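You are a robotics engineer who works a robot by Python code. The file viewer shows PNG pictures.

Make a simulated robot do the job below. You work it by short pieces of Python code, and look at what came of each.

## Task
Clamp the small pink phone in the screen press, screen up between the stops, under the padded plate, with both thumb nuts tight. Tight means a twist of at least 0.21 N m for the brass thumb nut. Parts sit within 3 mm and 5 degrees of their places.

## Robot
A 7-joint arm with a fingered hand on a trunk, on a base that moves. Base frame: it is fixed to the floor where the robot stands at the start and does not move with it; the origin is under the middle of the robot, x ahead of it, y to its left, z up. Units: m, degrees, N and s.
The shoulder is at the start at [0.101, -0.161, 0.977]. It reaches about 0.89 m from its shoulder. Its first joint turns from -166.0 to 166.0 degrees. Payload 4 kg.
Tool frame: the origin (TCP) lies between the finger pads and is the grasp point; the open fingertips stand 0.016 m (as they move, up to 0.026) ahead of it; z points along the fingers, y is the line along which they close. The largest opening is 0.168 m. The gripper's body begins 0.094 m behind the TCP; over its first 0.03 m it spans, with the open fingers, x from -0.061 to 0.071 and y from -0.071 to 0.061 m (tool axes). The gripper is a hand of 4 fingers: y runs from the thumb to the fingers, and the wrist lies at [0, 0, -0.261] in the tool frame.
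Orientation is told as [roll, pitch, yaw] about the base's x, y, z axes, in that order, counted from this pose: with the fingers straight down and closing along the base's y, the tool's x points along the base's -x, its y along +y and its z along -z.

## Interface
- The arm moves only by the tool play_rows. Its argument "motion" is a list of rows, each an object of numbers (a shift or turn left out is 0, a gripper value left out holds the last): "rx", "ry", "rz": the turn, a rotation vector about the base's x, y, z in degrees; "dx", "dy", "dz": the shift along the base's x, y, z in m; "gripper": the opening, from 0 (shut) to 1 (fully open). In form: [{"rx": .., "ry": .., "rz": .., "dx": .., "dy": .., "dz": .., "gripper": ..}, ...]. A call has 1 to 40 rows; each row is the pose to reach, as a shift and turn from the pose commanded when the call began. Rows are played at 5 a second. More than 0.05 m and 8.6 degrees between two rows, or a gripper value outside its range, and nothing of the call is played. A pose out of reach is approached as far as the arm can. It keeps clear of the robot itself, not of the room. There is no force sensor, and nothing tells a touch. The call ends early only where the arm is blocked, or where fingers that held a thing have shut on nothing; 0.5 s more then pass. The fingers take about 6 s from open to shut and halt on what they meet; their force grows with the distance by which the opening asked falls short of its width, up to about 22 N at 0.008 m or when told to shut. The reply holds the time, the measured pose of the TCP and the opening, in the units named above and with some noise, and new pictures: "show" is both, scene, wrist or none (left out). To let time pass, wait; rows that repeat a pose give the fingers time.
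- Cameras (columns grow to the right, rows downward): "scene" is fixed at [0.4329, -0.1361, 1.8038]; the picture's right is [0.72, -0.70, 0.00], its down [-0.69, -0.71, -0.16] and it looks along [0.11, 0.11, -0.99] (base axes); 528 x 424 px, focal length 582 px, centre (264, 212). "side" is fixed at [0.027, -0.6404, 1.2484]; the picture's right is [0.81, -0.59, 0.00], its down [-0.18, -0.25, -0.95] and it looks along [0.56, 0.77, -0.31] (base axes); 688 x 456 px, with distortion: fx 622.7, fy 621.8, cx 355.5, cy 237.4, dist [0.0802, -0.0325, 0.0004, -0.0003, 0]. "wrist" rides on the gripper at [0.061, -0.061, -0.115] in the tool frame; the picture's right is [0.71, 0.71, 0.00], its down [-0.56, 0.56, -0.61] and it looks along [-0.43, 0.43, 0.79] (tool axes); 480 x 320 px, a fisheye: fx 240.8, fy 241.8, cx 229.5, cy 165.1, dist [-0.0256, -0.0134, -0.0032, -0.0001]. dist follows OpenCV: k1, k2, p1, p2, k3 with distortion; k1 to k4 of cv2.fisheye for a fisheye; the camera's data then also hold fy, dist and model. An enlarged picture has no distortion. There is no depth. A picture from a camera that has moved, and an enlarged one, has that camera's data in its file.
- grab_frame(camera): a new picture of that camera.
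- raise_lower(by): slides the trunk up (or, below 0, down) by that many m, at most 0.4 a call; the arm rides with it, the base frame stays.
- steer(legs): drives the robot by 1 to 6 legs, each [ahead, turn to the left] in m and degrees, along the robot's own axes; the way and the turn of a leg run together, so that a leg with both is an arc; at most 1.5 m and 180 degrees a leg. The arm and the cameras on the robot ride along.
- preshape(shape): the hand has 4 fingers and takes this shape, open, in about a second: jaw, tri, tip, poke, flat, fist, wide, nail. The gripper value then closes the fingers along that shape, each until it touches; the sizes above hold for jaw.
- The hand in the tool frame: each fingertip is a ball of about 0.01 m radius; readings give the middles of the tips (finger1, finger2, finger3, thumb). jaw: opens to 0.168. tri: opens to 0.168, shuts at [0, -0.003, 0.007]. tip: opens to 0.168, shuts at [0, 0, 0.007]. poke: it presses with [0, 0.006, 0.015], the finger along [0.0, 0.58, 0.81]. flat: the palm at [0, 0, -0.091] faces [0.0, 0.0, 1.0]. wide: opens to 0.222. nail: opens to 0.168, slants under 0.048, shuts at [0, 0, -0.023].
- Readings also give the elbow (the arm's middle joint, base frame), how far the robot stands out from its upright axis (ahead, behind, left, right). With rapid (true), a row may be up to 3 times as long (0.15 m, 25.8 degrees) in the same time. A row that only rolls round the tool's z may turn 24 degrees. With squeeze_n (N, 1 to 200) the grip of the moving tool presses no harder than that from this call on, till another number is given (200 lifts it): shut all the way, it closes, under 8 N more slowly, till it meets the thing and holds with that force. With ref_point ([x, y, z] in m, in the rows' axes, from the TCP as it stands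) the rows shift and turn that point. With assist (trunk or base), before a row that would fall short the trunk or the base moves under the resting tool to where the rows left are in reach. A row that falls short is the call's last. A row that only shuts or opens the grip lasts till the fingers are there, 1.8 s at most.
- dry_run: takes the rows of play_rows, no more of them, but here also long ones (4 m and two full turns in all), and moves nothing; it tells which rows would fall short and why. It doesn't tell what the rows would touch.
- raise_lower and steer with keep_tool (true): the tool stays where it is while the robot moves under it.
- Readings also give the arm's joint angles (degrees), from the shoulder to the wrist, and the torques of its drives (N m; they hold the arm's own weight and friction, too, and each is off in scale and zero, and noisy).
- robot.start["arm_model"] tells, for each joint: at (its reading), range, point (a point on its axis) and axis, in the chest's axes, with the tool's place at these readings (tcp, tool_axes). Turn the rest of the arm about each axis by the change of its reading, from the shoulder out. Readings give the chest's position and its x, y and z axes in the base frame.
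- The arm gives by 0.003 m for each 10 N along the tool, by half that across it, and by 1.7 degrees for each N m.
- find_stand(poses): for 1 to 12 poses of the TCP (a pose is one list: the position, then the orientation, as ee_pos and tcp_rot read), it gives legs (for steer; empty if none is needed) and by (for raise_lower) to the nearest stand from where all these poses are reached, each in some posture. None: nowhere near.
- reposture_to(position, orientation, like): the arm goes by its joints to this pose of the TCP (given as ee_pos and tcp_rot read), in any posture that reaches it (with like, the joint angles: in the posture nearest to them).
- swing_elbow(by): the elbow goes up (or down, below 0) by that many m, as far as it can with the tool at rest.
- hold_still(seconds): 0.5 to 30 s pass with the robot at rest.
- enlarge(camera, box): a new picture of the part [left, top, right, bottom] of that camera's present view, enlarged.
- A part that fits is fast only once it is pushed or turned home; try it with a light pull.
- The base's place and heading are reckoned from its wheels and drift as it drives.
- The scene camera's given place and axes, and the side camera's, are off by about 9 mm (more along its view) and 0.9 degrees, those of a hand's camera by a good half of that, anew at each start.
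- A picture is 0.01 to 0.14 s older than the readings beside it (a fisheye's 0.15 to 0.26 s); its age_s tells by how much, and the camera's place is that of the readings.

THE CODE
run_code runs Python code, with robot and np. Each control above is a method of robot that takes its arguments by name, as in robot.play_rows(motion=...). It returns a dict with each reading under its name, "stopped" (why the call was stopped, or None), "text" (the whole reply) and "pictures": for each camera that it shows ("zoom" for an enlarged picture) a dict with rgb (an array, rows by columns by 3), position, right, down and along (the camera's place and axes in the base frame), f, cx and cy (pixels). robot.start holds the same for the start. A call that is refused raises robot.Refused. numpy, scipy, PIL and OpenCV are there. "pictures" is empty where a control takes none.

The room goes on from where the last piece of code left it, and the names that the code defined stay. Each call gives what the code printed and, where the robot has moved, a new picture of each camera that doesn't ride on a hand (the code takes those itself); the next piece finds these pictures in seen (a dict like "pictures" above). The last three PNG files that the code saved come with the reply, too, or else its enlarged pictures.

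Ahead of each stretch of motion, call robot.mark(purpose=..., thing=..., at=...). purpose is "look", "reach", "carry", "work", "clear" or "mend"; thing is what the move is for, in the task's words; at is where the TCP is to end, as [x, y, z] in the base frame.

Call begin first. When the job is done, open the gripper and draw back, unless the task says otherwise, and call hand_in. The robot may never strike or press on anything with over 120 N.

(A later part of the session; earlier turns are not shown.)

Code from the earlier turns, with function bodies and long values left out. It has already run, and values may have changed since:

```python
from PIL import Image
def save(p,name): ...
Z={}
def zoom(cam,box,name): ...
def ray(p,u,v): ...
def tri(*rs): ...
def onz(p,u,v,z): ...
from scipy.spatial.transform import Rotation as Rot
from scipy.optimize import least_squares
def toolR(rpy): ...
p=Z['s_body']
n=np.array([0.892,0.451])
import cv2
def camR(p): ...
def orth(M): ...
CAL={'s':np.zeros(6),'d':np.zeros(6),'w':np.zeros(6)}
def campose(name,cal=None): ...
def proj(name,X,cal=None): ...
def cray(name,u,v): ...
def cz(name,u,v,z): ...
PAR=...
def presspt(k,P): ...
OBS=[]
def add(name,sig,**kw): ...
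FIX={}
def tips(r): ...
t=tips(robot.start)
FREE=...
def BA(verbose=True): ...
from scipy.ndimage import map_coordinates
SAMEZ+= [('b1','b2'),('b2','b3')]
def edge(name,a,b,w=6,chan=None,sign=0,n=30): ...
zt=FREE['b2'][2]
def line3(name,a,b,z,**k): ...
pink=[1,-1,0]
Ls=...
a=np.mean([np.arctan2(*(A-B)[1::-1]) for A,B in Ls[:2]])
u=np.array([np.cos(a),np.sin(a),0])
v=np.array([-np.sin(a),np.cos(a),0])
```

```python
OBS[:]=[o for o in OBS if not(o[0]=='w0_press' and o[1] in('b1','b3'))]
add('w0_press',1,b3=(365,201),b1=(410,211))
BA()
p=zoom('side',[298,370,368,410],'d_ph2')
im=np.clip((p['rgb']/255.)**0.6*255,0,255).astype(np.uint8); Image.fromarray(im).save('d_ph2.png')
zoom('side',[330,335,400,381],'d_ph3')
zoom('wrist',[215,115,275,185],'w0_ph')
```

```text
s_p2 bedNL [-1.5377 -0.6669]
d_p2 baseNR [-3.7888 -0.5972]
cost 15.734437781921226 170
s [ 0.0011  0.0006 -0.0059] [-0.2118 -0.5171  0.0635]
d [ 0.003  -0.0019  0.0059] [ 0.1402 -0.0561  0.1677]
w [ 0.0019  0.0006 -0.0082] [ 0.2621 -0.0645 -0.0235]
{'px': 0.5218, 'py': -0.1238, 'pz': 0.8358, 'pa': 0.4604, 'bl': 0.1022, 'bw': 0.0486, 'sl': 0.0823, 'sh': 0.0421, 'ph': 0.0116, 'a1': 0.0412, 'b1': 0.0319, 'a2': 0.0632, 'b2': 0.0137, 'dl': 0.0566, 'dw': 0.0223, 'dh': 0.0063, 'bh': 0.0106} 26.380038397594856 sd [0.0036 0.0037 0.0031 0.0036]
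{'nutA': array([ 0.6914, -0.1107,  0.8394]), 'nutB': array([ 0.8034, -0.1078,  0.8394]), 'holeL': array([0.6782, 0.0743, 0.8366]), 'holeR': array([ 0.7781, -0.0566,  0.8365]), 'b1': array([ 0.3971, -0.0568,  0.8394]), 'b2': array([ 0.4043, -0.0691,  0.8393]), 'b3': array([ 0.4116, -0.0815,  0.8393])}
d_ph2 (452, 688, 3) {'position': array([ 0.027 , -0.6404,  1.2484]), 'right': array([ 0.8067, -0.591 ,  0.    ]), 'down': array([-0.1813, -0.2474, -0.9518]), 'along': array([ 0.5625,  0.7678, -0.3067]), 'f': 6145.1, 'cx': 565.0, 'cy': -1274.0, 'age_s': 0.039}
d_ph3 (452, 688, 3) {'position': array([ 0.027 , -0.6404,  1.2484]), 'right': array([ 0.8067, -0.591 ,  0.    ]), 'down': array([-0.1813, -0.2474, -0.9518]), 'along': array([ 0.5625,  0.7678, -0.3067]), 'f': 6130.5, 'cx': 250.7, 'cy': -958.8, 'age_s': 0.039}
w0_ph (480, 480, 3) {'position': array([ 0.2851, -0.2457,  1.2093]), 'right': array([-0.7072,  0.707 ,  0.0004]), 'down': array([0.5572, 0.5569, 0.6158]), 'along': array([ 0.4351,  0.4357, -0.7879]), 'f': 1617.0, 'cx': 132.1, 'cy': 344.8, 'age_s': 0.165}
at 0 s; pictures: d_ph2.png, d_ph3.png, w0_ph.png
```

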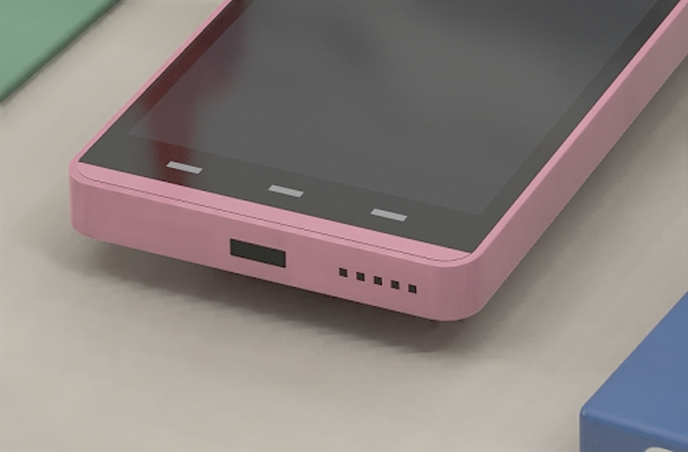

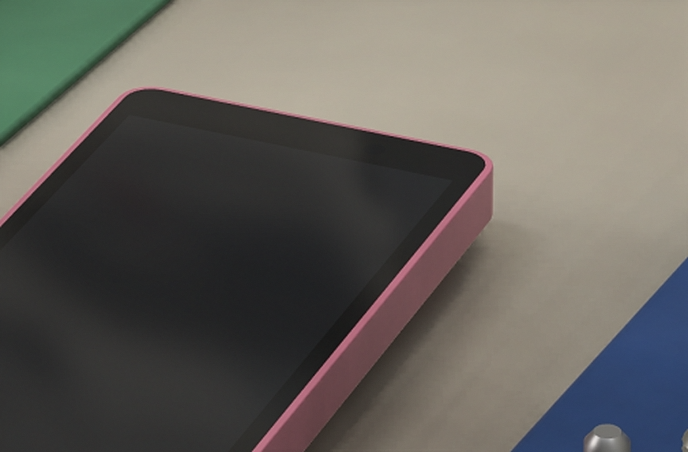

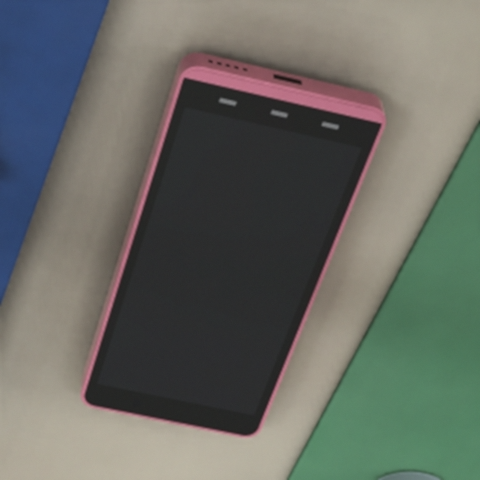

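```python
CMD=dict(p=np.array([0.3474,-0.1836,1.0955]),yaw=0.0,g=1.0)
LOG=[]
def brief(r):
    print({k:r.get(k) for k in('stopped','time_s','ee_pos','tcp_rot','width','fingertips','joint angles','joint torques')})
def play(pts,**kw):
    # pts: list of (pos,yaw,g) absolute
    rows=[]
    for p,y,g in pts:
        d=np.array(p)-CMD['p']; row=dict(dx=float(d[0]),dy=float(d[1]),dz=float(d[2]),rz=float(y-CMD['yaw']))
        if g is not None: row['gripper']=float(np.clip(g,0,1))
        rows.append(row)
    if kw.pop('dry',False): 
        r=robot.dry_run(motion=rows); print(r['text']); return r
    r=robot.play_rows(motion=rows,**kw); LOG.append(r)
    CMD['p']=np.array(pts[-1][0],float);CMD['yaw']=pts[-1][1]
    for p,y,g in pts:
        if g is not None: CMD['g']=g
    if r['stopped']: print('STOPPED',r['text'])
    return r
def ease(t): return t*t*(3-2*t)
def path(ctrl,yaw=None,g=None,n=12,gfrac=1.0,yfrac=1.0):
    # Bezier from the commanded pose through the control points
    P=[CMD['p']]+[np.array(c,float) for c in ctrl]; out=[]
    yaw=CMD['yaw'] if yaw is None else yaw
    for i in range(1,n+1):
        s=ease(i/n);Q=list(P)
        while len(Q)>1: Q=[a*(1-s)+b*s for a,b in zip(Q,Q[1:])]
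        out.append((Q[0],CMD['yaw']+(yaw-CMD['yaw'])*ease(min(1,i/n/yfrac)),None if g is None else CMD['g']+(g-CMD['g'])*min(1,i/n/gfrac)))
    return out
phc=0.3657*u-0.2643*v; print(phc)
tgt=[phc[0],phc[1],0.892]
robot.mark(purpose='reach',thing='small pink phone',at=[phc[0],phc[1],0.85])
r=robot.preshape(shape='tip'); brief(r)
r=play(path([[phc[0]-0.01,phc[1]-0.015,1.02],tgt],yaw=30.4,g=0.40,n=18)); brief(r)
r1=r
zoom('side',[290,280,420,400],'d1_a')
zoom('wrist',[130,30,330,230],'w1_a')
pw=robot.grab_frame(camera='wrist')['pictures']['wrist'];save(pw,'w1.png')
```

```text
[ 0.4492 -0.0428  0.    ]
{'stopped': None, 'time_s': 0.9, 'ee_pos': [0.3475, -0.1833, 1.0954], 'tcp_rot': [0.0, 0.0, -0.1], 'width': 0.1679, 'fingertips': [[0.1206, -0.0007, -0.0093], [-0.0002, 0.0925, 0.0071], [-0.1189, 0.0002, -0.0088], [0.0004, -0.0929, 0.0066]], 'joint angles': [75.6, -60.5, -14.3, 104.3, -34.2, 90.0, -71.0], 'joint torques': [0.5, -0.09, -4.66, -5.85, 0.03, 0.08, 0.04]}
{'stopped': None, 'time_s': 5.0, 'ee_pos': [0.449, -0.0422, 0.8929], 'tcp_rot': [0.2, 0.2, 30.3], 'width': 0.0647, 'fingertips': [[0.1226, 0.0006, -0.0115], [0.0001, 0.0404, 0.0057], [-0.1225, 0.0005, -0.0118], [0.0001, -0.0398, 0.0054]], 'joint angles': [16.7, -17.8, -8.3, 141.5, 0.0, 47.1, -119.1], 'joint torques': [0.53, -0.17, -4.76, -4.54, 0.05, -0.05, 0.11]}
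d1_a (452, 688, 3) {'position': array([ 0.027 , -0.6404,  1.2484]), 'right': array([ 0.8067, -0.591 ,  0.    ]), 'down': array([-0.1813, -0.2474, -0.9518]), 'along': array([ 0.5625,  0.7678, -0.3067]), 'f': 2359.8, 'cx': 345.8, 'cy': -161.4, 'age_s': 0.034}
w1_a (480, 480, 3) {'position': array([ 0.4265, -0.1268,  1.0053]), 'right': array([-0.9671,  0.2544,  0.0037]), 'down': array([0.2032, 0.7637, 0.6128]), 'along': array([ 0.153 ,  0.5933, -0.7902]), 'f': 470.1, 'cx': 238.4, 'cy': 332.0, 'age_s': 0.161}
at 5 s; pictures: scene, side, d1_a.png, w1_a.png, w1.png
```

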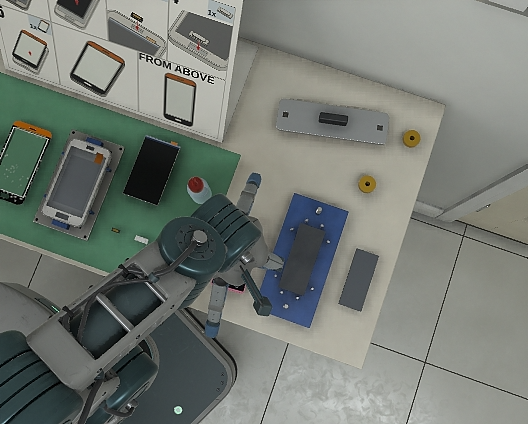

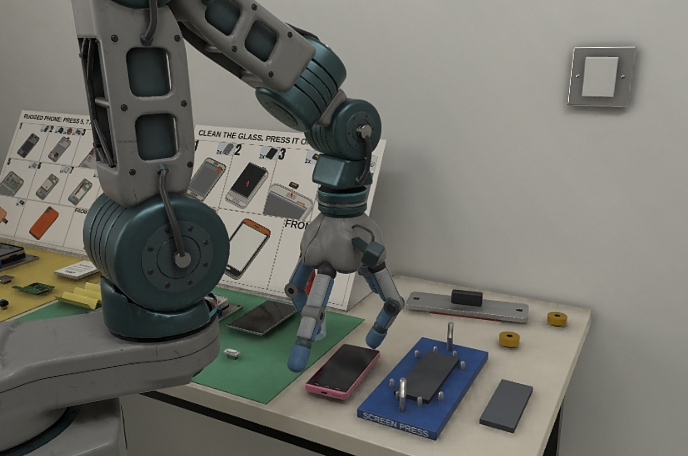

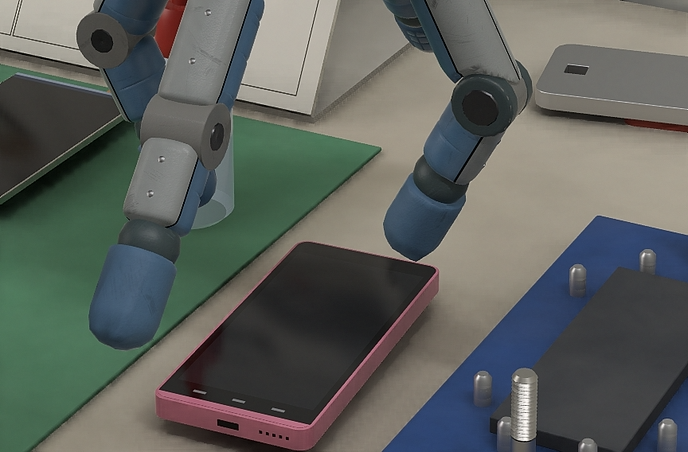

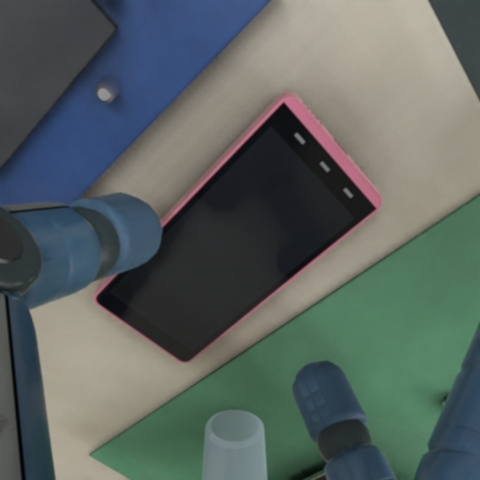

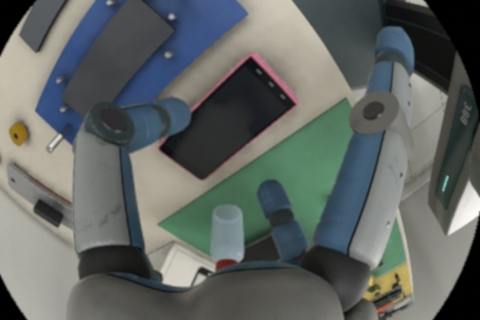

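```python
zoom('wrist',[130,0,260,90],'w1_b')
zoom('wrist',[215,40,315,130],'w1_c')
zoom('wrist',[20,50,120,170],'w1_d')
t=tips(r1); print(t,proj('d1_a',t),proj('w1_a',t))
for nm in('w1_b','w1_c','w1_d'):
    for k in ['b1','b2','b3','p5','p6','p1','p2','p3','p4','baseNL','baseFR','bedNL','studFar']:
        q=proj(nm,FREE[k] if k in FREE else presspt(k,PAR))
        if 0<q.min() and q.max()<480: print(nm,k,q)
print(r1['text'])
```

```text
w1_b (480, 480, 3) {'position': array([ 0.4265, -0.1268,  1.0053]), 'right': array([-0.9671,  0.2544,  0.0037]), 'down': array([0.2032, 0.7637, 0.6128]), 'along': array([ 0.153 ,  0.5933, -0.7902]), 'f': 677.7, 'cx': 374.3, 'cy': 659.0, 'age_s': 0.161}
w1_c (480, 480, 3) {'position': array([ 0.4265, -0.1268,  1.0053]), 'right': array([-0.9671,  0.2544,  0.0037]), 'down': array([0.2032, 0.7637, 0.6128]), 'along': array([ 0.153 ,  0.5933, -0.7902]), 'f': 990.1, 'cx': 66.3, 'cy': 613.6, 'age_s': 0.161}
w1_d (480, 480, 3) {'position': array([ 0.4265, -0.1268,  1.0053]), 'right': array([-0.9671,  0.2544,  0.0037]), 'down': array([0.2032, 0.7637, 0.6128]), 'along': array([ 0.153 ,  0.5933, -0.7902]), 'f': 476.5, 'cx': 714.3, 'cy': 428.3, 'age_s': 0.161}
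[[ 0.3429 -0.1036  0.9048]
 [ 0.4285 -0.0074  0.8873]
 [ 0.5546  0.02    0.9043]
 [ 0.469  -0.0766  0.8874]] [[125.2962 320.5772]
 [195.1585 180.6418]
 [432.8998  28.1769]
 [410.1712 222.4023]] [[686.7941   9.2581]
 [310.1821 385.336 ]
 [ 24.3361 516.9829]
 [134.5764 245.8179]]
w1_b b3 [472.1234 370.4465]
w1_b p5 [183.4956 304.0039]
w1_b p6 [182.6067 142.1177]
w1_b baseNL [448.0955 145.4181]
w1_b bedNL [200.282  206.8632]
w1_c b1 [313.1492 311.0718]
w1_c b2 [263.0574 253.7589]
w1_c b3 [209.2171 192.0318]
w1_d p1 [441.1349 337.5071]
w1_d p2 [366.9612 339.5677]
w1_d p3 [289.8588 286.632 ]
w1_d p4 [256.5408 200.524 ]
w1_d baseFR [170.0665 273.6039]
w1_d studFar [246.6857 387.9505]
time_s: 5.0
ee_pos: [0.449, -0.0422, 0.8929]
tcp_rot: [0.2, 0.2, 30.3]
width: 0.0647
shape: tip
fingertips: [[0.1226, 0.0006, -0.0115], [0.0001, 0.0404, 0.0057], [-0.1225, 0.0005, -0.0118], [0.0001, -0.0398, 0.0054]]
joint angles: [16.7, -17.8, -8.3, 141.5, 0.0, 47.1, -119.1]
joint torques: [0.53, -0.17, -4.76, -4.54, 0.05, -0.05, 0.11]
elbow: [0.2195, -0.0471, 1.3233]
joints allow a turn about the tool's z of: [320.0, -60.0]
trunk travel left (down, up): [-0.541, 0.049]
robot x, y, heading: [-0.0017, 0.0036, -0.2]
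stands out: [0.572, 0.257, 0.267, 0.267]
chest position: [0.0016, -0.0001, 1.0576]
chest axes: [[1.0, 0.0, 0.0], [0.0, 1.0, 0.0], [0.0, 0.0, 1.0]]
at 5 s; pictures: w1_b.png, w1_c.png, w1_d.png
```

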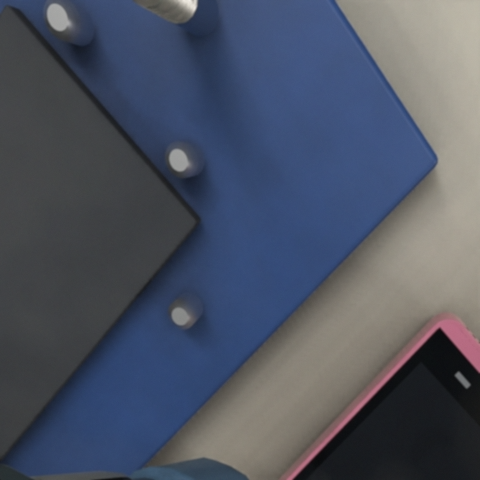

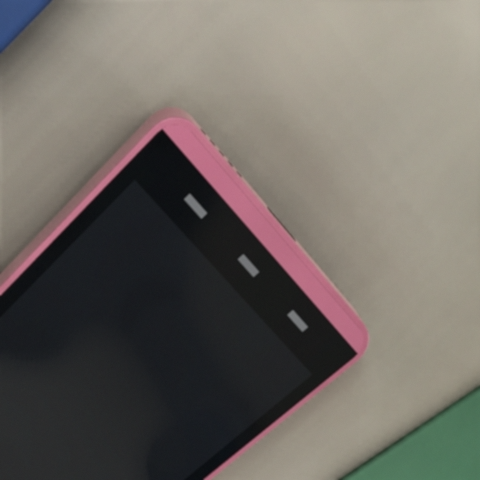

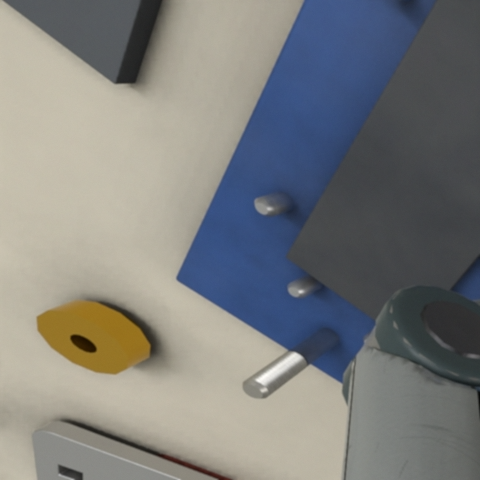

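```python
VIEW={'w0':np.zeros(6),'w1':np.zeros(6)}
def campose(name,cal=None):
    cal=cal or {**CAL,**VIEW}; p=Z[name]
    if '_R' not in p: p['_R']=orth(camR(p))
    R=p['_R']; c=cal[name[0]]; o=np.array(p['position'])
    vk=name.split('_')[0]
    if vk in cal and len(vk)>1:
        e=cal[vk]; dR=Rot.from_rotvec(e[3:]).as_matrix(); tc=TCPV[vk]
        o=tc+dR@(o-tc)+e[:3]; R=dR@R
    return o+R@c[:3], R@Rot.from_rotvec(c[3:]).as_matrix()
TCPV={'w0':np.array(robot.start['ee_pos']),'w1':np.array(r1['ee_pos'])}
def BA(verbose=True):
    pk=list(PAR);fk=list(FREE);ck=list(CAL)+list(VIEW);nc=6*len(ck)
    def un(x):
        return dict(zip(ck,x[:nc].reshape(-1,6))),dict(zip(pk,x[nc:nc+len(pk)])),dict(zip(fk,x[nc+len(pk):].reshape(-1,3)))
    names=sorted({o[0] for o in OBS})
    def res(x,show=False):
        cal,P,F=un(x);r=[]
        for name in names:
            ob=[o for o in OBS if o[0]==name]
            X=np.array([F[k] if k in F else FIX[k] if k in FIX else presspt(k,P) for _,k,_,_ in ob])
            E=np.atleast_2d(proj(name,X,cal))-np.array([o[2] for o in ob])
            for e,o in zip(E,ob):
                r+=list(e/o[3])
                if show and np.abs(e/o[3]).max()>1.5: print(name,o[1],e)
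        for c,s in (('s',1),('d',1),('w',0.55)):
            r+=list(cal[c][:3]/(np.array([0.005,0.005,0.009])*s))+list(cal[c][3:]/(np.radians(0.55)*s))
        for c in VIEW: r+=list(cal[c][:3]/0.0004)+list(cal[c][3:]/np.radians(0.15))
        for a,b in SAMEZ: r.append((F[a][2]-F[b][2])/0.0002)
        return np.array(r)
    x0=np.r_[np.ravel([{**CAL,**VIEW}[c] for c in ck]),[PAR[k] for k in pk],np.ravel([FREE[k] for k in fk])]
    s=least_squares(res,x0,x_scale=0.001,loss='soft_l1',f_scale=2)
    cal,P,F=un(s.x);PAR.update(P);FREE.update(F)
    for c in ck: (CAL if c in CAL else VIEW)[c]=cal[c]
    if verbose:
        res(s.x,True); sd=np.sqrt(np.diag(np.linalg.inv(s.jac.T@s.jac)))
        print('cost',s.cost,len(s.fun)); 
        for c in ck: print(c,cal[c][:3],np.degrees(cal[c][3:]))
        print({k:round(float(v),4) for k,v in PAR.items()},np.degrees(PAR['pa']),'sd',sd[nc:nc+4]); print(FREE)
add('w1_b',1.3,p7=(57,17),p6=(178,160),p5=(179,316),baseNL=(438,161),bedNL=(196,221),b3=(462.5,380))
add('w1_c',1.3,b3=(195.5,206.5),b2=(248.5,265.5),b1=(297.5,321))
add('w1_d',2,p4=(261,205),p3=(294,289),baseFR=(177,278),studFar=(254,389),nutA=(83.5,343.5))
t=tips(r1)
for i in range(4): FIX['t1_%d'%i]=t[i]
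add('d1_a',5,t1_0=(124,314),t1_3=(414,228))
BA()
print(proj('d1_a',t),proj('w1_a',t))
```

```text
d_p2 baseNR [-3.4497 -0.6124]
cost 24.32301199254819 214
s [ 0.001  -0.0021 -0.0125] [-0.0418 -0.5611 -0.0339]
d [ 0.0038 -0.0015  0.0033] [ 0.1692 -0.138   0.1452]
w [ 0.0022  0.0019 -0.0079] [ 0.1346  0.0034 -0.1316]
w0 [ 0.0001  0.0002 -0.    ] [-0.0063  0.0587 -0.0007]
w1 [-0.     -0.0002  0.0001] [-0.0189 -0.0667  0.0168]
{'px': 0.5256, 'py': -0.1198, 'pz': 0.8321, 'pa': 0.4623, 'bl': 0.1034, 'bw': 0.0492, 'sl': 0.0832, 'sh': 0.0424, 'ph': 0.0117, 'a1': 0.0416, 'b1': 0.0322, 'a2': 0.0638, 'b2': 0.0139, 'dl': 0.0572, 'dw': 0.0225, 'dh': 0.0063, 'bh': 0.0107} 26.486722978665632 sd [0.0012 0.0016 0.0012 0.0032]
{'nutA': array([ 0.6972, -0.1062,  0.8357]), 'nutB': array([ 0.8104, -0.1031,  0.8357]), 'holeL': array([0.6836, 0.081 , 0.8328]), 'holeR': array([ 0.7848, -0.0514,  0.8328]), 'b1': array([ 0.3993, -0.0523,  0.8357]), 'b2': array([ 0.4067, -0.0648,  0.8356]), 'b3': array([ 0.414 , -0.0771,  0.8356])}
[[126.6565 318.497 ]
 [196.6305 179.5401]
 [433.9159  27.8481]
 [410.8454 221.2113]] [[686.393    2.0453]
 [308.6462 381.1733]
 [ 22.5047 512.3722]
 [132.9222 240.1357]]
at 5 s; pictures: none, as the robot has not moved
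```

```python
def overlay(name,pts=(),balls=(),lines=(),out=None,gam=0.8):
    im=np.ascontiguousarray(np.clip((Z[name]['rgb']/255.)**gam*255,0,255).astype(np.uint8)); S=2
    im=cv2.resize(im,None,fx=S,fy=S,interpolation=cv2.INTER_CUBIC)
    f=lambda q:tuple(int(round((c+0.5)*S-0.5)) for c in q)
    for X in pts: cv2.drawMarker(im,f(proj(name,X)),(255,255,0),cv2.MARKER_CROSS,10,1)
    o,_=campose(name)
    for X,rad in balls:
        d=(X-o)/np.linalg.norm(X-o);a=np.cross(d,[0,0,1.]);a/=np.linalg.norm(a);b=np.cross(d,a)
        C=[f(proj(name,X+rad*(a*np.cos(t)+b*np.sin(t)))) for t in np.linspace(0,2*np.pi,40)]
        cv2.polylines(im,[np.array(C,np.int32)],True,(255,60,60),1,cv2.LINE_AA)
    for L in lines: cv2.polylines(im,[np.array([f(proj(name,X)) for X in L],np.int32)],False,(0,255,0),1,cv2.LINE_AA)
    Image.fromarray(im).save((out or name)+'.png')
def zoom(cam,box,name,sv=True):
    r=robot.enlarge(camera=cam,box=[int(b) for b in box]); p=r['pictures']['zoom']; Z[name]=p
    if sv: save(p,name+'.png')
    return p
def phone_pose():
    zt=FREE['b2'][2]
    Ls=[line3('s_phone',(208,65),(131,335),zt,chan=pink,sign=-1),line3('s_phone',(366,97),(291,375),zt,chan=pink,sign=1),line3('s_phone',(235,36),(355,68),zt,chan=pink,sign=1),line3('s_phone',(140,366),(268,401),zt-0.009,chan=pink,sign=-1)]
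    a=np.mean([np.arctan2(*(A-B)[1::-1]) for A,B in Ls[:2]]); u=np.array([np.cos(a),np.sin(a),0]); v=np.array([-np.sin(a),np.cos(a),0])
    vs=[(A+B)@v/2 for A,B in Ls[:2]];us=[(A+B)@u/2 for A,B in Ls[2:]]
    return np.mean(us)*u+np.mean(vs)*v+[0,0,zt],a,us[0]-us[1],vs[0]-vs[1]
phc,pha,phl,phw=phone_pose(); print(phc,np.degrees(pha),phl,phw)
def rect(c,a,l,w):
    u=np.array([np.cos(a),np.sin(a),0]); v=np.array([-np.sin(a),np.cos(a),0])
    return [c+u*l/2*i+v*w/2*j for i,j in((1,1),(1,-1),(-1,-1),(-1,1),(1,1))]
zoom('side',[350,305,410,355],'d1_b',0)
zoom('wrist',[345,15,435,135],'w1_e',0)
B=[(x,0.01) for x in t]
overlay('w1_a',balls=B,lines=[rect(phc,pha,phl,phw)]);overlay('d1_b',balls=B,lines=[rect(phc,pha,phl,phw)]);overlay('w1_e',balls=B[:1])
```

```text
[ 0.4516 -0.0382  0.8356] 30.516848092245223 0.12102775768542112 0.057709704219005176
at 5 s; pictures: w1_a.png, d1_b.png, w1_e.png
```

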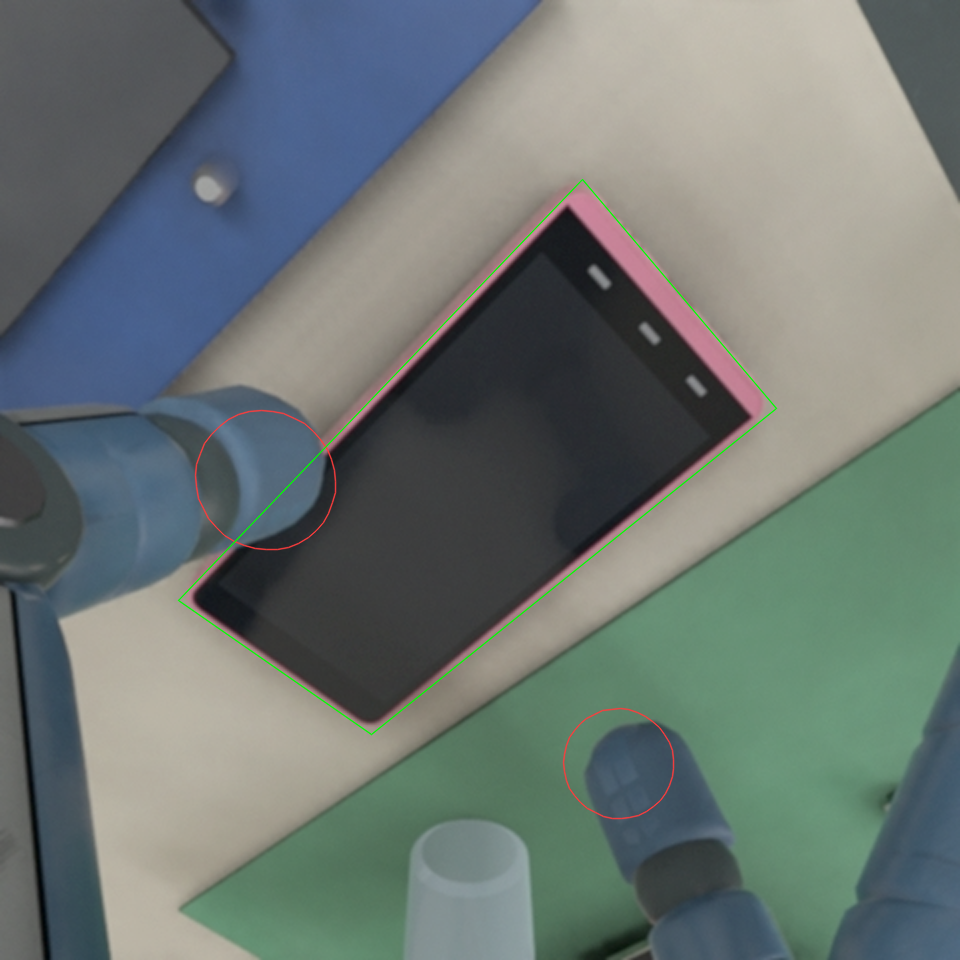

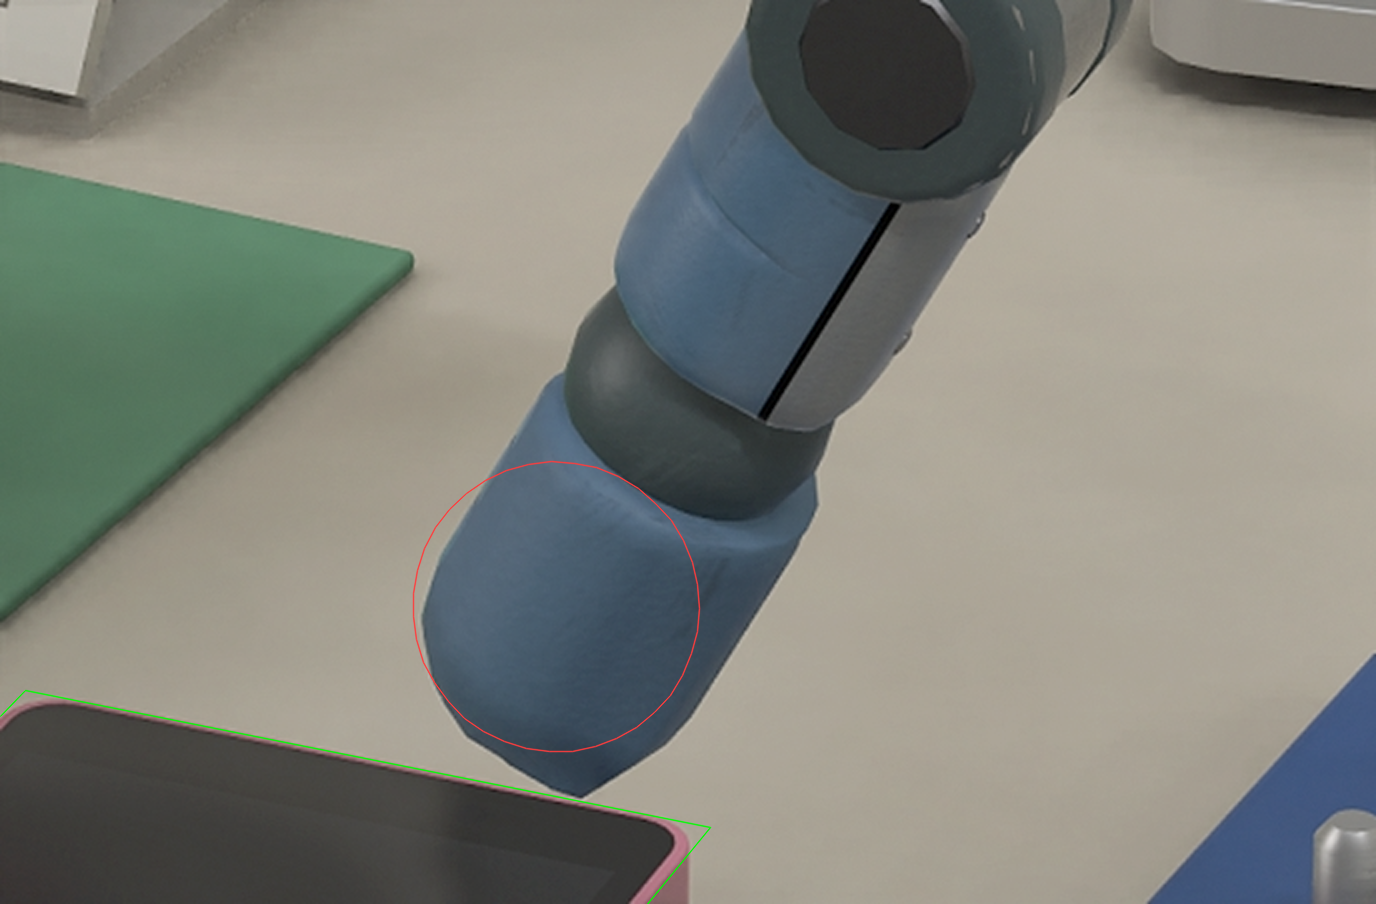

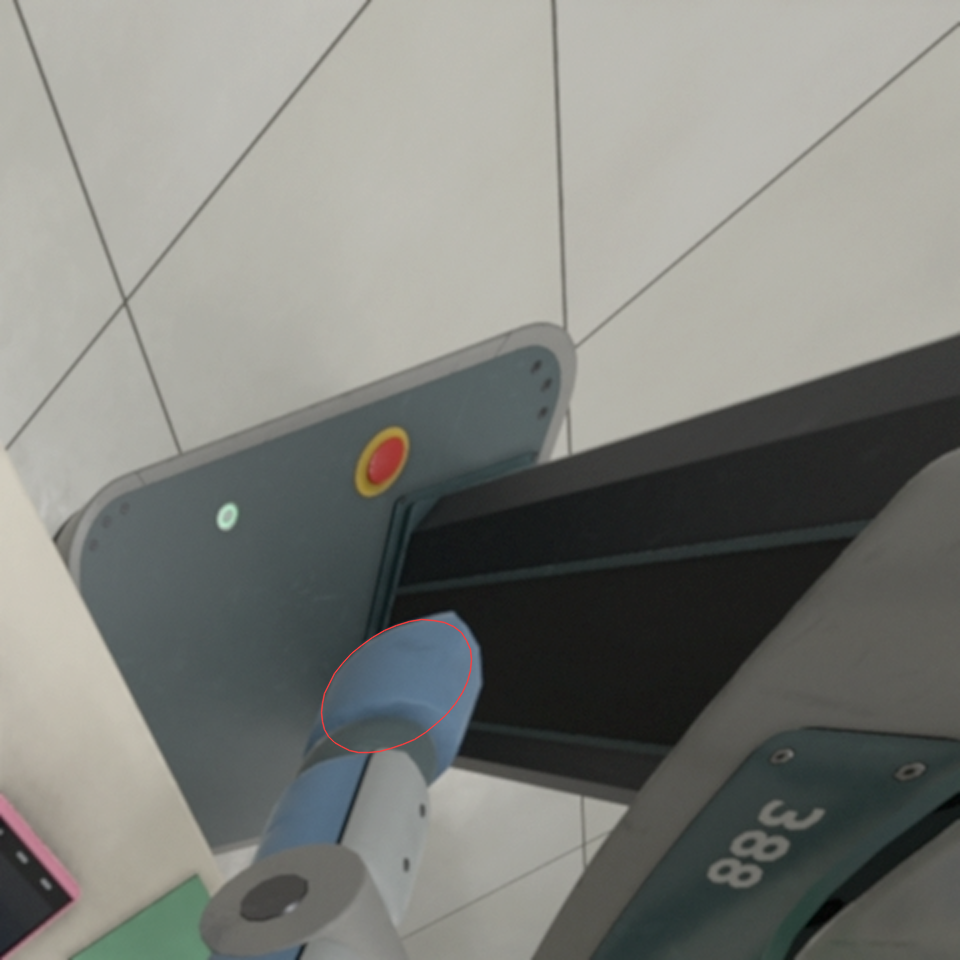

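```python
def vtips(r):
    T=np.array(r['fingertips'],float); h=T[:,:2]/np.linalg.norm(T[:,:2],axis=1)[:,None]
    T[:,:2]+=0.002*h; T[:,2]+=0.0005
    return np.array(r['ee_pos'])+T@toolR(r['tcp_rot']).T
for i in range(4): FIX['t1_%d'%i]=vtips(r1)[i]; FIX['t0_%d'%i]=vtips(robot.start)[i]
BA()
phc,pha,phl,phw=phone_pose(); print(phc,np.degrees(pha),phl,phw)
tgt=[phc[0],phc[1]-0.0003,phc[2]+0.0030]
robot.mark(purpose='reach',thing='small pink phone',at=tgt)
r=play(path([[tgt[0],tgt[1],0.875],[tgt[0],tgt[1],0.86],tgt],yaw=np.degrees(pha),n=8)); brief(r); r2=r
zoom('side',[290,320,410,410],'d2_a')
zoom('wrist',[120,10,350,260],'w2_a')
```

```text
d1_a t1_3 [ 0.3187 -8.8412]
d_p2 baseNR [-3.5552 -0.7272]
cost 25.034153437154508 214
s [ 0.0013 -0.0016 -0.0169] [-0.0804 -0.5108  0.0582]
d [ 0.0031 -0.0009 -0.0024] [ 0.1744 -0.0464  0.171 ]
w [ 0.0025  0.0001 -0.0091] [ 0.1177 -0.0993 -0.0861]
w0 [0.     0.     0.0001] [-0.0477  0.0231 -0.0315]
w1 [-0. -0. -0.] [ 0.0121 -0.0332  0.0222]
{'px': 0.5255, 'py': -0.1218, 'pz': 0.8309, 'pa': 0.4606, 'bl': 0.104, 'bw': 0.0495, 'sl': 0.0837, 'sh': 0.0427, 'ph': 0.0118, 'a1': 0.0418, 'b1': 0.0324, 'a2': 0.0642, 'b2': 0.014, 'dl': 0.0576, 'dw': 0.0227, 'dh': 0.0064, 'bh': 0.0108} 26.3875980541806 sd [0.0012 0.0016 0.0012 0.0032]
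{'nutA': array([ 0.698 , -0.1084,  0.8346]), 'nutB': array([ 0.8119, -0.1055,  0.8346]), 'holeL': array([0.6846, 0.0798, 0.8317]), 'holeR': array([ 0.7862, -0.0534,  0.8317]), 'b1': array([ 0.3986, -0.0537,  0.8345]), 'b2': array([ 0.4059, -0.0662,  0.8345]), 'b3': array([ 0.4133, -0.0787,  0.8344])}
[ 0.4512 -0.0396  0.8345] 30.415981590063325 0.1216923560996479 0.0580228333308726
{'stopped': None, 'time_s': 7.0, 'ee_pos': [0.4521, -0.04, 0.8385], 'tcp_rot': [0.1, 0.2, 30.2], 'width': 0.0657, 'fingertips': [[0.1241, 0.0004, -0.0132], [0.0001, 0.0429, 0.0071], [-0.1238, -0.0007, -0.0119], [0.0005, -0.0426, 0.0078]], 'joint angles': [16.3, -17.7, 2.2, 144.4, 0.0, 33.6, -118.8], 'joint torques': [0.09, -0.24, -6.15, -3.39, 0.14, 0.09, 0.09]}
at 7 s; pictures: scene, side, d2_a.png, w2_a.png
```

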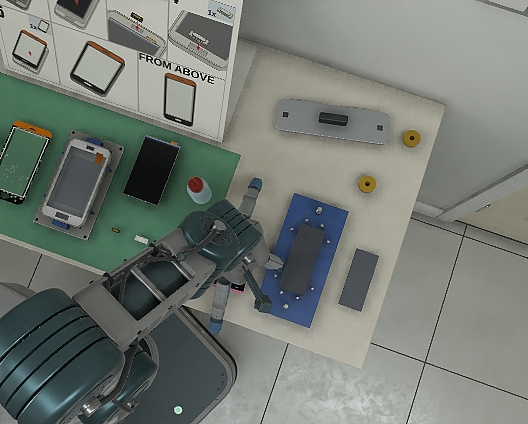

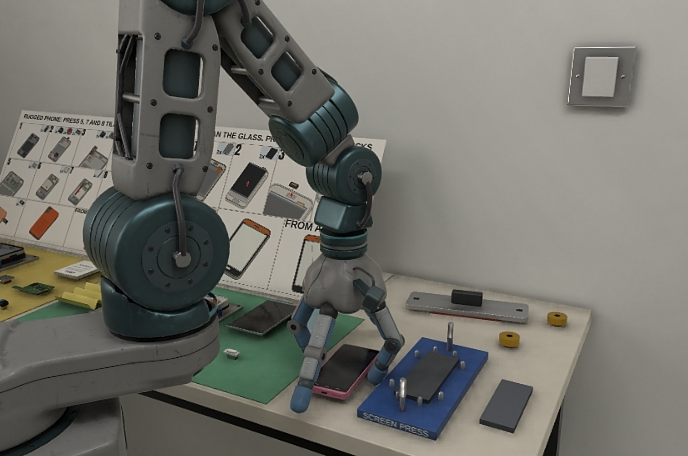

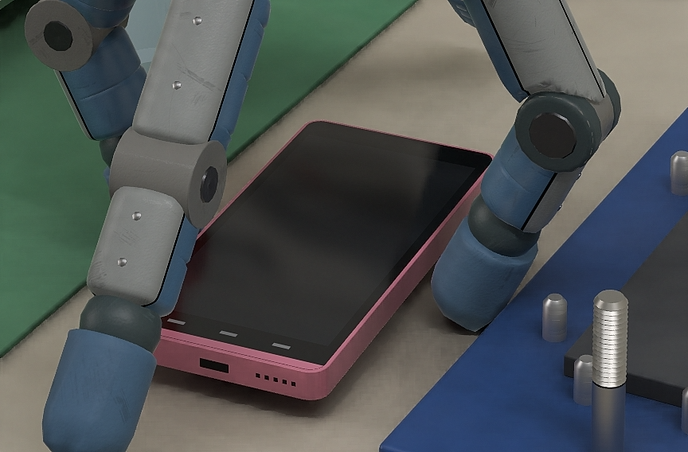

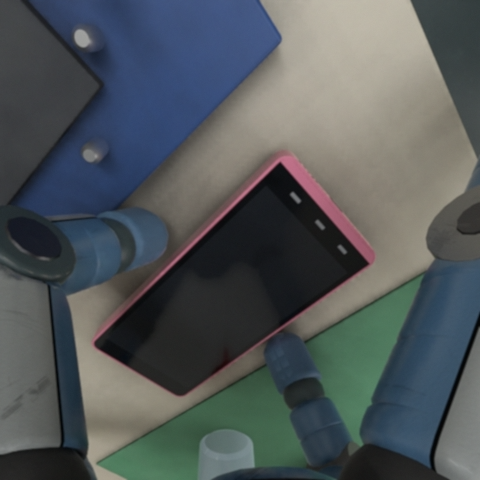

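```python
T1=np.array([[0.124,0,-0.0125],[0,0.0428,0.0073],[-0.124,0,-0.0125],[0,-0.0428,0.0073]])
for i in range(4):
    FIX['t1_%d'%i]=(np.array(r1['ee_pos'])+T1@toolR(r1['tcp_rot']).T)[i]; FIX['t0_%d'%i]=tips(robot.start)[i]
def newview(k,r): VIEW[k]=np.zeros(6); TCPV[k]=np.array(r['ee_pos'])
newview('w2',r2)
add('w2_a',1,p6=(81.5,37.5),p5=(89.5,154),bedNL=(101,86),baseNL=(282.5,39),b3=(295,198),b2=(320,225),b1=(342,250))
BA()
phc,pha,phl,phw=phone_pose(); print(phc,np.degrees(pha),phl,phw)
B=[(x,0.01) for x in tips(r2)]
overlay('w2_a',balls=B[1::2],lines=[rect(phc,pha,phl,phw)]);overlay('d2_a',balls=B,lines=[rect(phc,pha,phl,phw)])
```

```text
d_p2 baseNR [-3.6557 -0.5248]
s_p2 baseNL [-0.085   1.6535]
s_p2 bedNL [-1.598  -0.6026]
cost 26.468469253025972 234
s [ 0.0011 -0.0015 -0.0127] [-0.041  -0.5255  0.0506]
d [ 0.003  -0.0015  0.0027] [ 0.1649 -0.0438  0.1523]
w [ 0.0023  0.0011 -0.0081] [ 0.1014 -0.0711 -0.1201]
w0 [0.0001 0.0002 0.    ] [ 0.0124  0.058  -0.0303]
w1 [ 0.0001 -0.0002  0.0003] [-0.0342 -0.0542 -0.0164]
w2 [-0.0001 -0.     -0.0002] [ 0.0081 -0.0373  0.0499]
{'px': 0.5255, 'py': -0.1207, 'pz': 0.8322, 'pa': 0.4608, 'bl': 0.1035, 'bw': 0.0492, 'sl': 0.0832, 'sh': 0.0424, 'ph': 0.0117, 'a1': 0.0416, 'b1': 0.0322, 'a2': 0.0638, 'b2': 0.0139, 'dl': 0.0572, 'dw': 0.0226, 'dh': 0.0063, 'bh': 0.0107} 26.400867361679392 sd [0.0012 0.0016 0.0011 0.0032]
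{'nutA': array([ 0.6972, -0.1073,  0.8359]), 'nutB': array([ 0.8105, -0.1044,  0.8359]), 'holeL': array([0.6839, 0.0799, 0.8329]), 'holeR': array([ 0.7849, -0.0526,  0.8329]), 'b1': array([ 0.3994, -0.053 ,  0.8357]), 'b2': array([ 0.4067, -0.0654,  0.8357]), 'b3': array([ 0.4141, -0.0778,  0.8356])}
[ 0.4517 -0.0389  0.8357] 30.428218764846513 0.12103907735990943 0.057713507116511076
at 7 s; pictures: w2_a.png, d2_a.png
```

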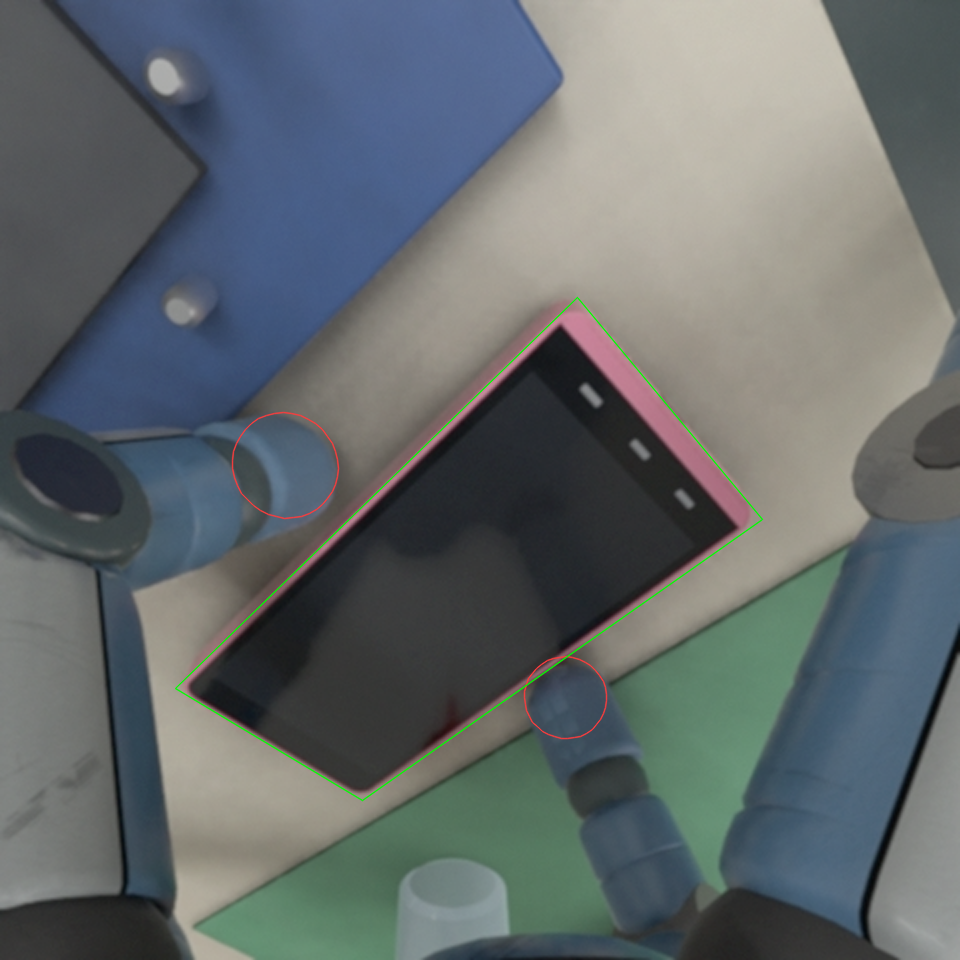

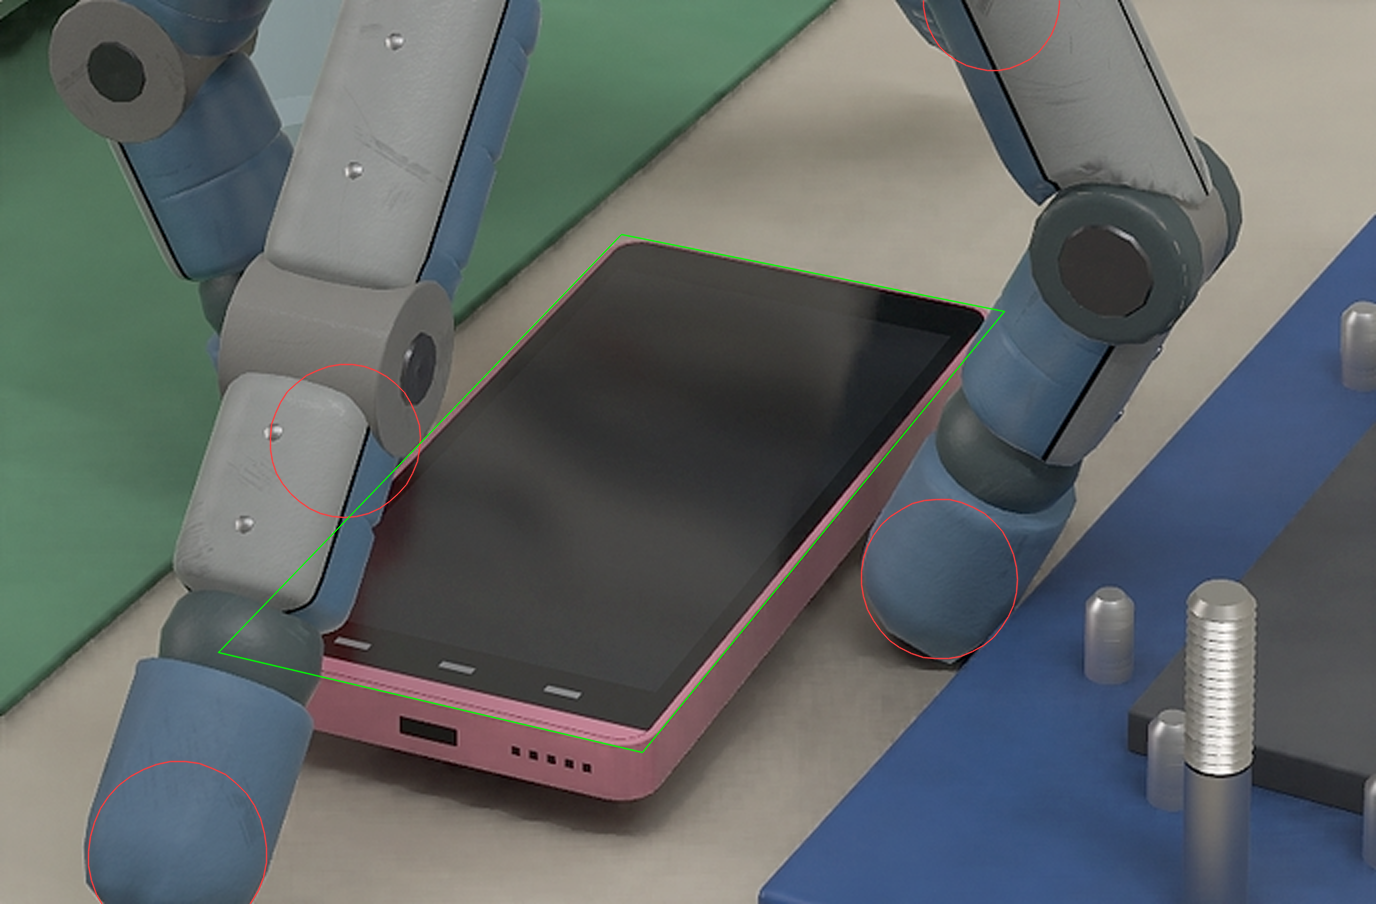

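```python
robot.mark(purpose='reach',thing='small pink phone',at=list(CMD['p']))
p0=CMD['p']+[0,0.0005,0]
r=play([(p0,CMD['yaw'],0.27),(p0,CMD['yaw'],0.27)],squeeze_n=15); brief(r)
if 0.052<r['width']<0.060:
    pc=np.array([PAR['px'],PAR['py'],PAR['pz']])
    hov=np.array([pc[0]-0.0004,pc[1]-0.0005,0.864])
    robot.mark(purpose='carry',thing='small pink phone',at=[hov[0],hov[1],0.85])
    r=play(path([p0+[0,0,0.035],p0+[0,0,0.06],hov+[0,0,0.03],hov],yaw=np.degrees(PAR['pa']),n=14)); brief(r)
    r3=r
    zoom('side',[340,325,490,440],'d3_a')
    zoom('wrist',[120,10,350,260],'w3_a')
```

```text
{'stopped': None, 'time_s': 8.4, 'ee_pos': [0.4503, -0.0398, 0.8377], 'tcp_rot': [0.3, 0.2, 30.2], 'width': 0.0532, 'fingertips': [[0.108, -0.0005, -0.0007], [0.0005, 0.0359, 0.0072], [-0.1082, 0.0002, 0.001], [0.0002, -0.035, 0.006]], 'joint angles': [16.3, -17.7, 2.2, 144.5, -0.1, 33.6, -118.7], 'joint torques': [0.67, 0.01, -6.36, -3.94, 0.34, -0.14, 0.07]}
{'stopped': None, 'time_s': 11.7, 'ee_pos': [0.5256, -0.1213, 0.8657], 'tcp_rot': [0.1, 0.1, 26.2], 'width': 0.0531, 'fingertips': [[0.1014, 0.0, 0.0039], [0.0005, 0.0359, 0.0072], [-0.1088, 0.0001, -0.0011], [0.0002, -0.035, 0.006]], 'joint angles': [23.5, -13.5, 12.6, 123.1, 0.0, 44.4, -126.3], 'joint torques': [0.63, -0.23, -9.16, -5.07, -0.25, -0.54, 0.06]}
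at 12 s; pictures: scene, side, d3_a.png, w3_a.png
```

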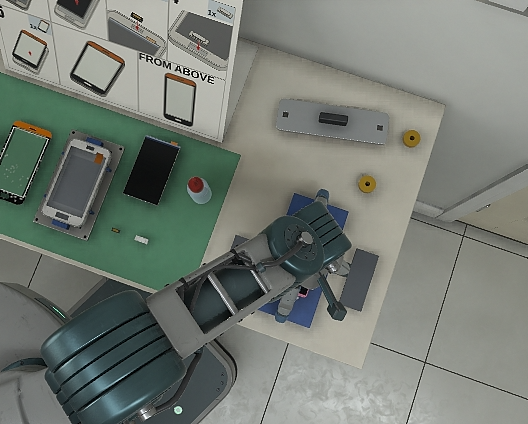

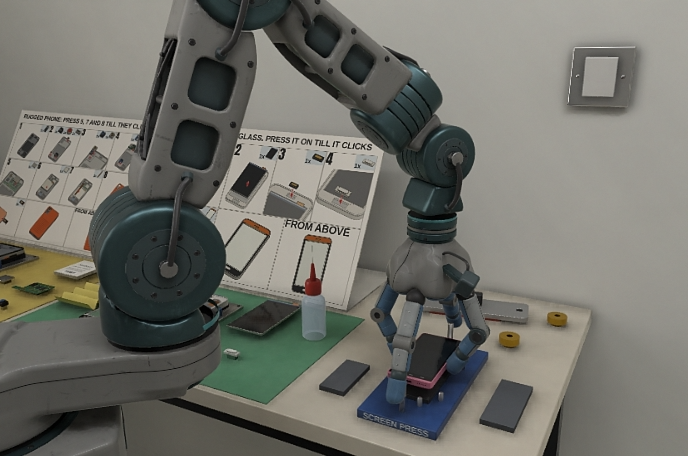

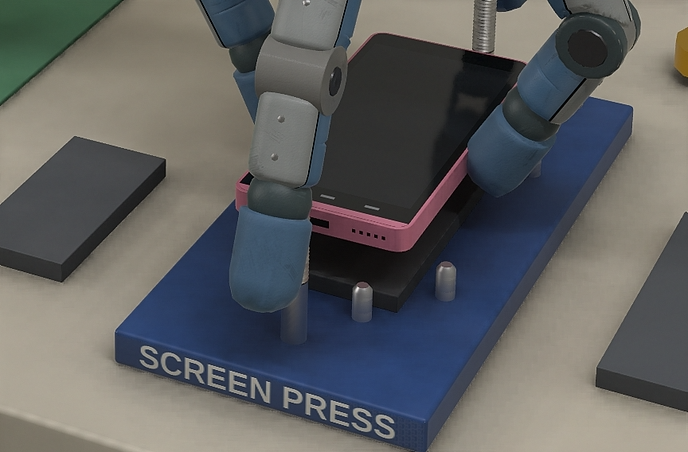

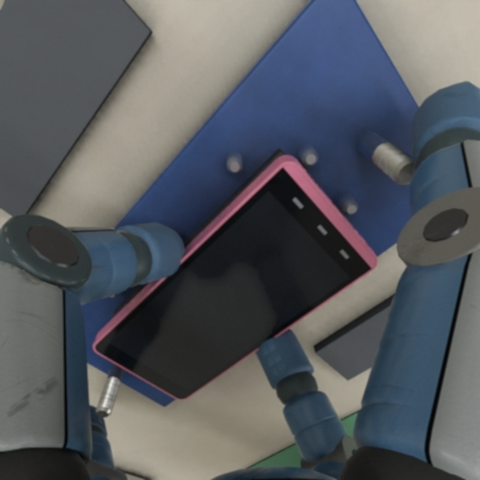

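```python
print(r3['text'])
newview('w3',r3)
PK=['baseFL','baseFR','baseNL','baseNR','studFar','studNear','p1','p2','p3','p4','p5','p6','p7','p8']
PP=[presspt(k,PAR) for k in PK]
B=[(x,0.01) for x in tips(r3)]
def inhand(r,X): return (np.array(X)-np.array(r['ee_pos']))@toolR(r['tcp_rot'])
for k,a,b in (('b2',(322.5,230),(328,197)),('b3',(298,203.5),(371.5,207.5))):
    x,e=tri(cray('w3_a',*a),cray('d3_a',*b)); print(k,x,e,inhand(r3,x),inhand(r2,FREE[k]))
c=np.array(r3['ee_pos'])+[0,0,-0.003]
L=[rect(c,np.radians(26.3),phl,phw)]
zoom('wrist',[290,30,440,200],'w3_b',0)
overlay('w3_a',pts=PP,balls=B,lines=L);overlay('d3_a',pts=PP,balls=B,lines=L);overlay('w3_b',pts=PP,balls=B[:1],lines=L)
```

```text
time_s: 11.7
ee_pos: [0.5256, -0.1213, 0.8657]
tcp_rot: [0.1, 0.1, 26.2]
width: 0.0531
shape: tip
fingertips: [[0.1014, 0.0, 0.0039], [0.0005, 0.0359, 0.0072], [-0.1088, 0.0001, -0.0011], [0.0002, -0.035, 0.006]]
joint angles: [23.5, -13.5, 12.6, 123.1, 0.0, 44.4, -126.3]
joint torques: [0.63, -0.23, -9.16, -5.07, -0.25, -0.54, 0.06]
elbow: [0.3009, -0.0821, 1.3085]
joints allow a turn about the tool's z of: [320.0, -50.0]
trunk travel left (down, up): [-0.541, 0.049]
robot x, y, heading: [-0.0017, 0.0036, -0.2]
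stands out: [0.639, 0.257, 0.267, 0.267]
chest position: [0.0014, -0.0002, 1.0576]
chest axes: [[1.0, -0.0001, 0.0002], [0.0001, 1.0, 0.0001], [-0.0002, -0.0001, 1.0]]
b2 [ 0.4781 -0.1409  0.8625] [np.float64(6.55549312254957e-05), np.float64(6.555493122547138e-05)] [0.0513 0.0034 0.0033] [0.052  0.0009 0.003 ]
b3 [ 0.4846 -0.1536  0.8625] [np.float64(0.00022690748400061857), np.float64(0.00022690748400076177)] [ 0.0511 -0.0109  0.0032] [ 0.0519 -0.0135  0.003 ]
at 12 s; pictures: w3_a.png, d3_a.png, w3_b.png
```

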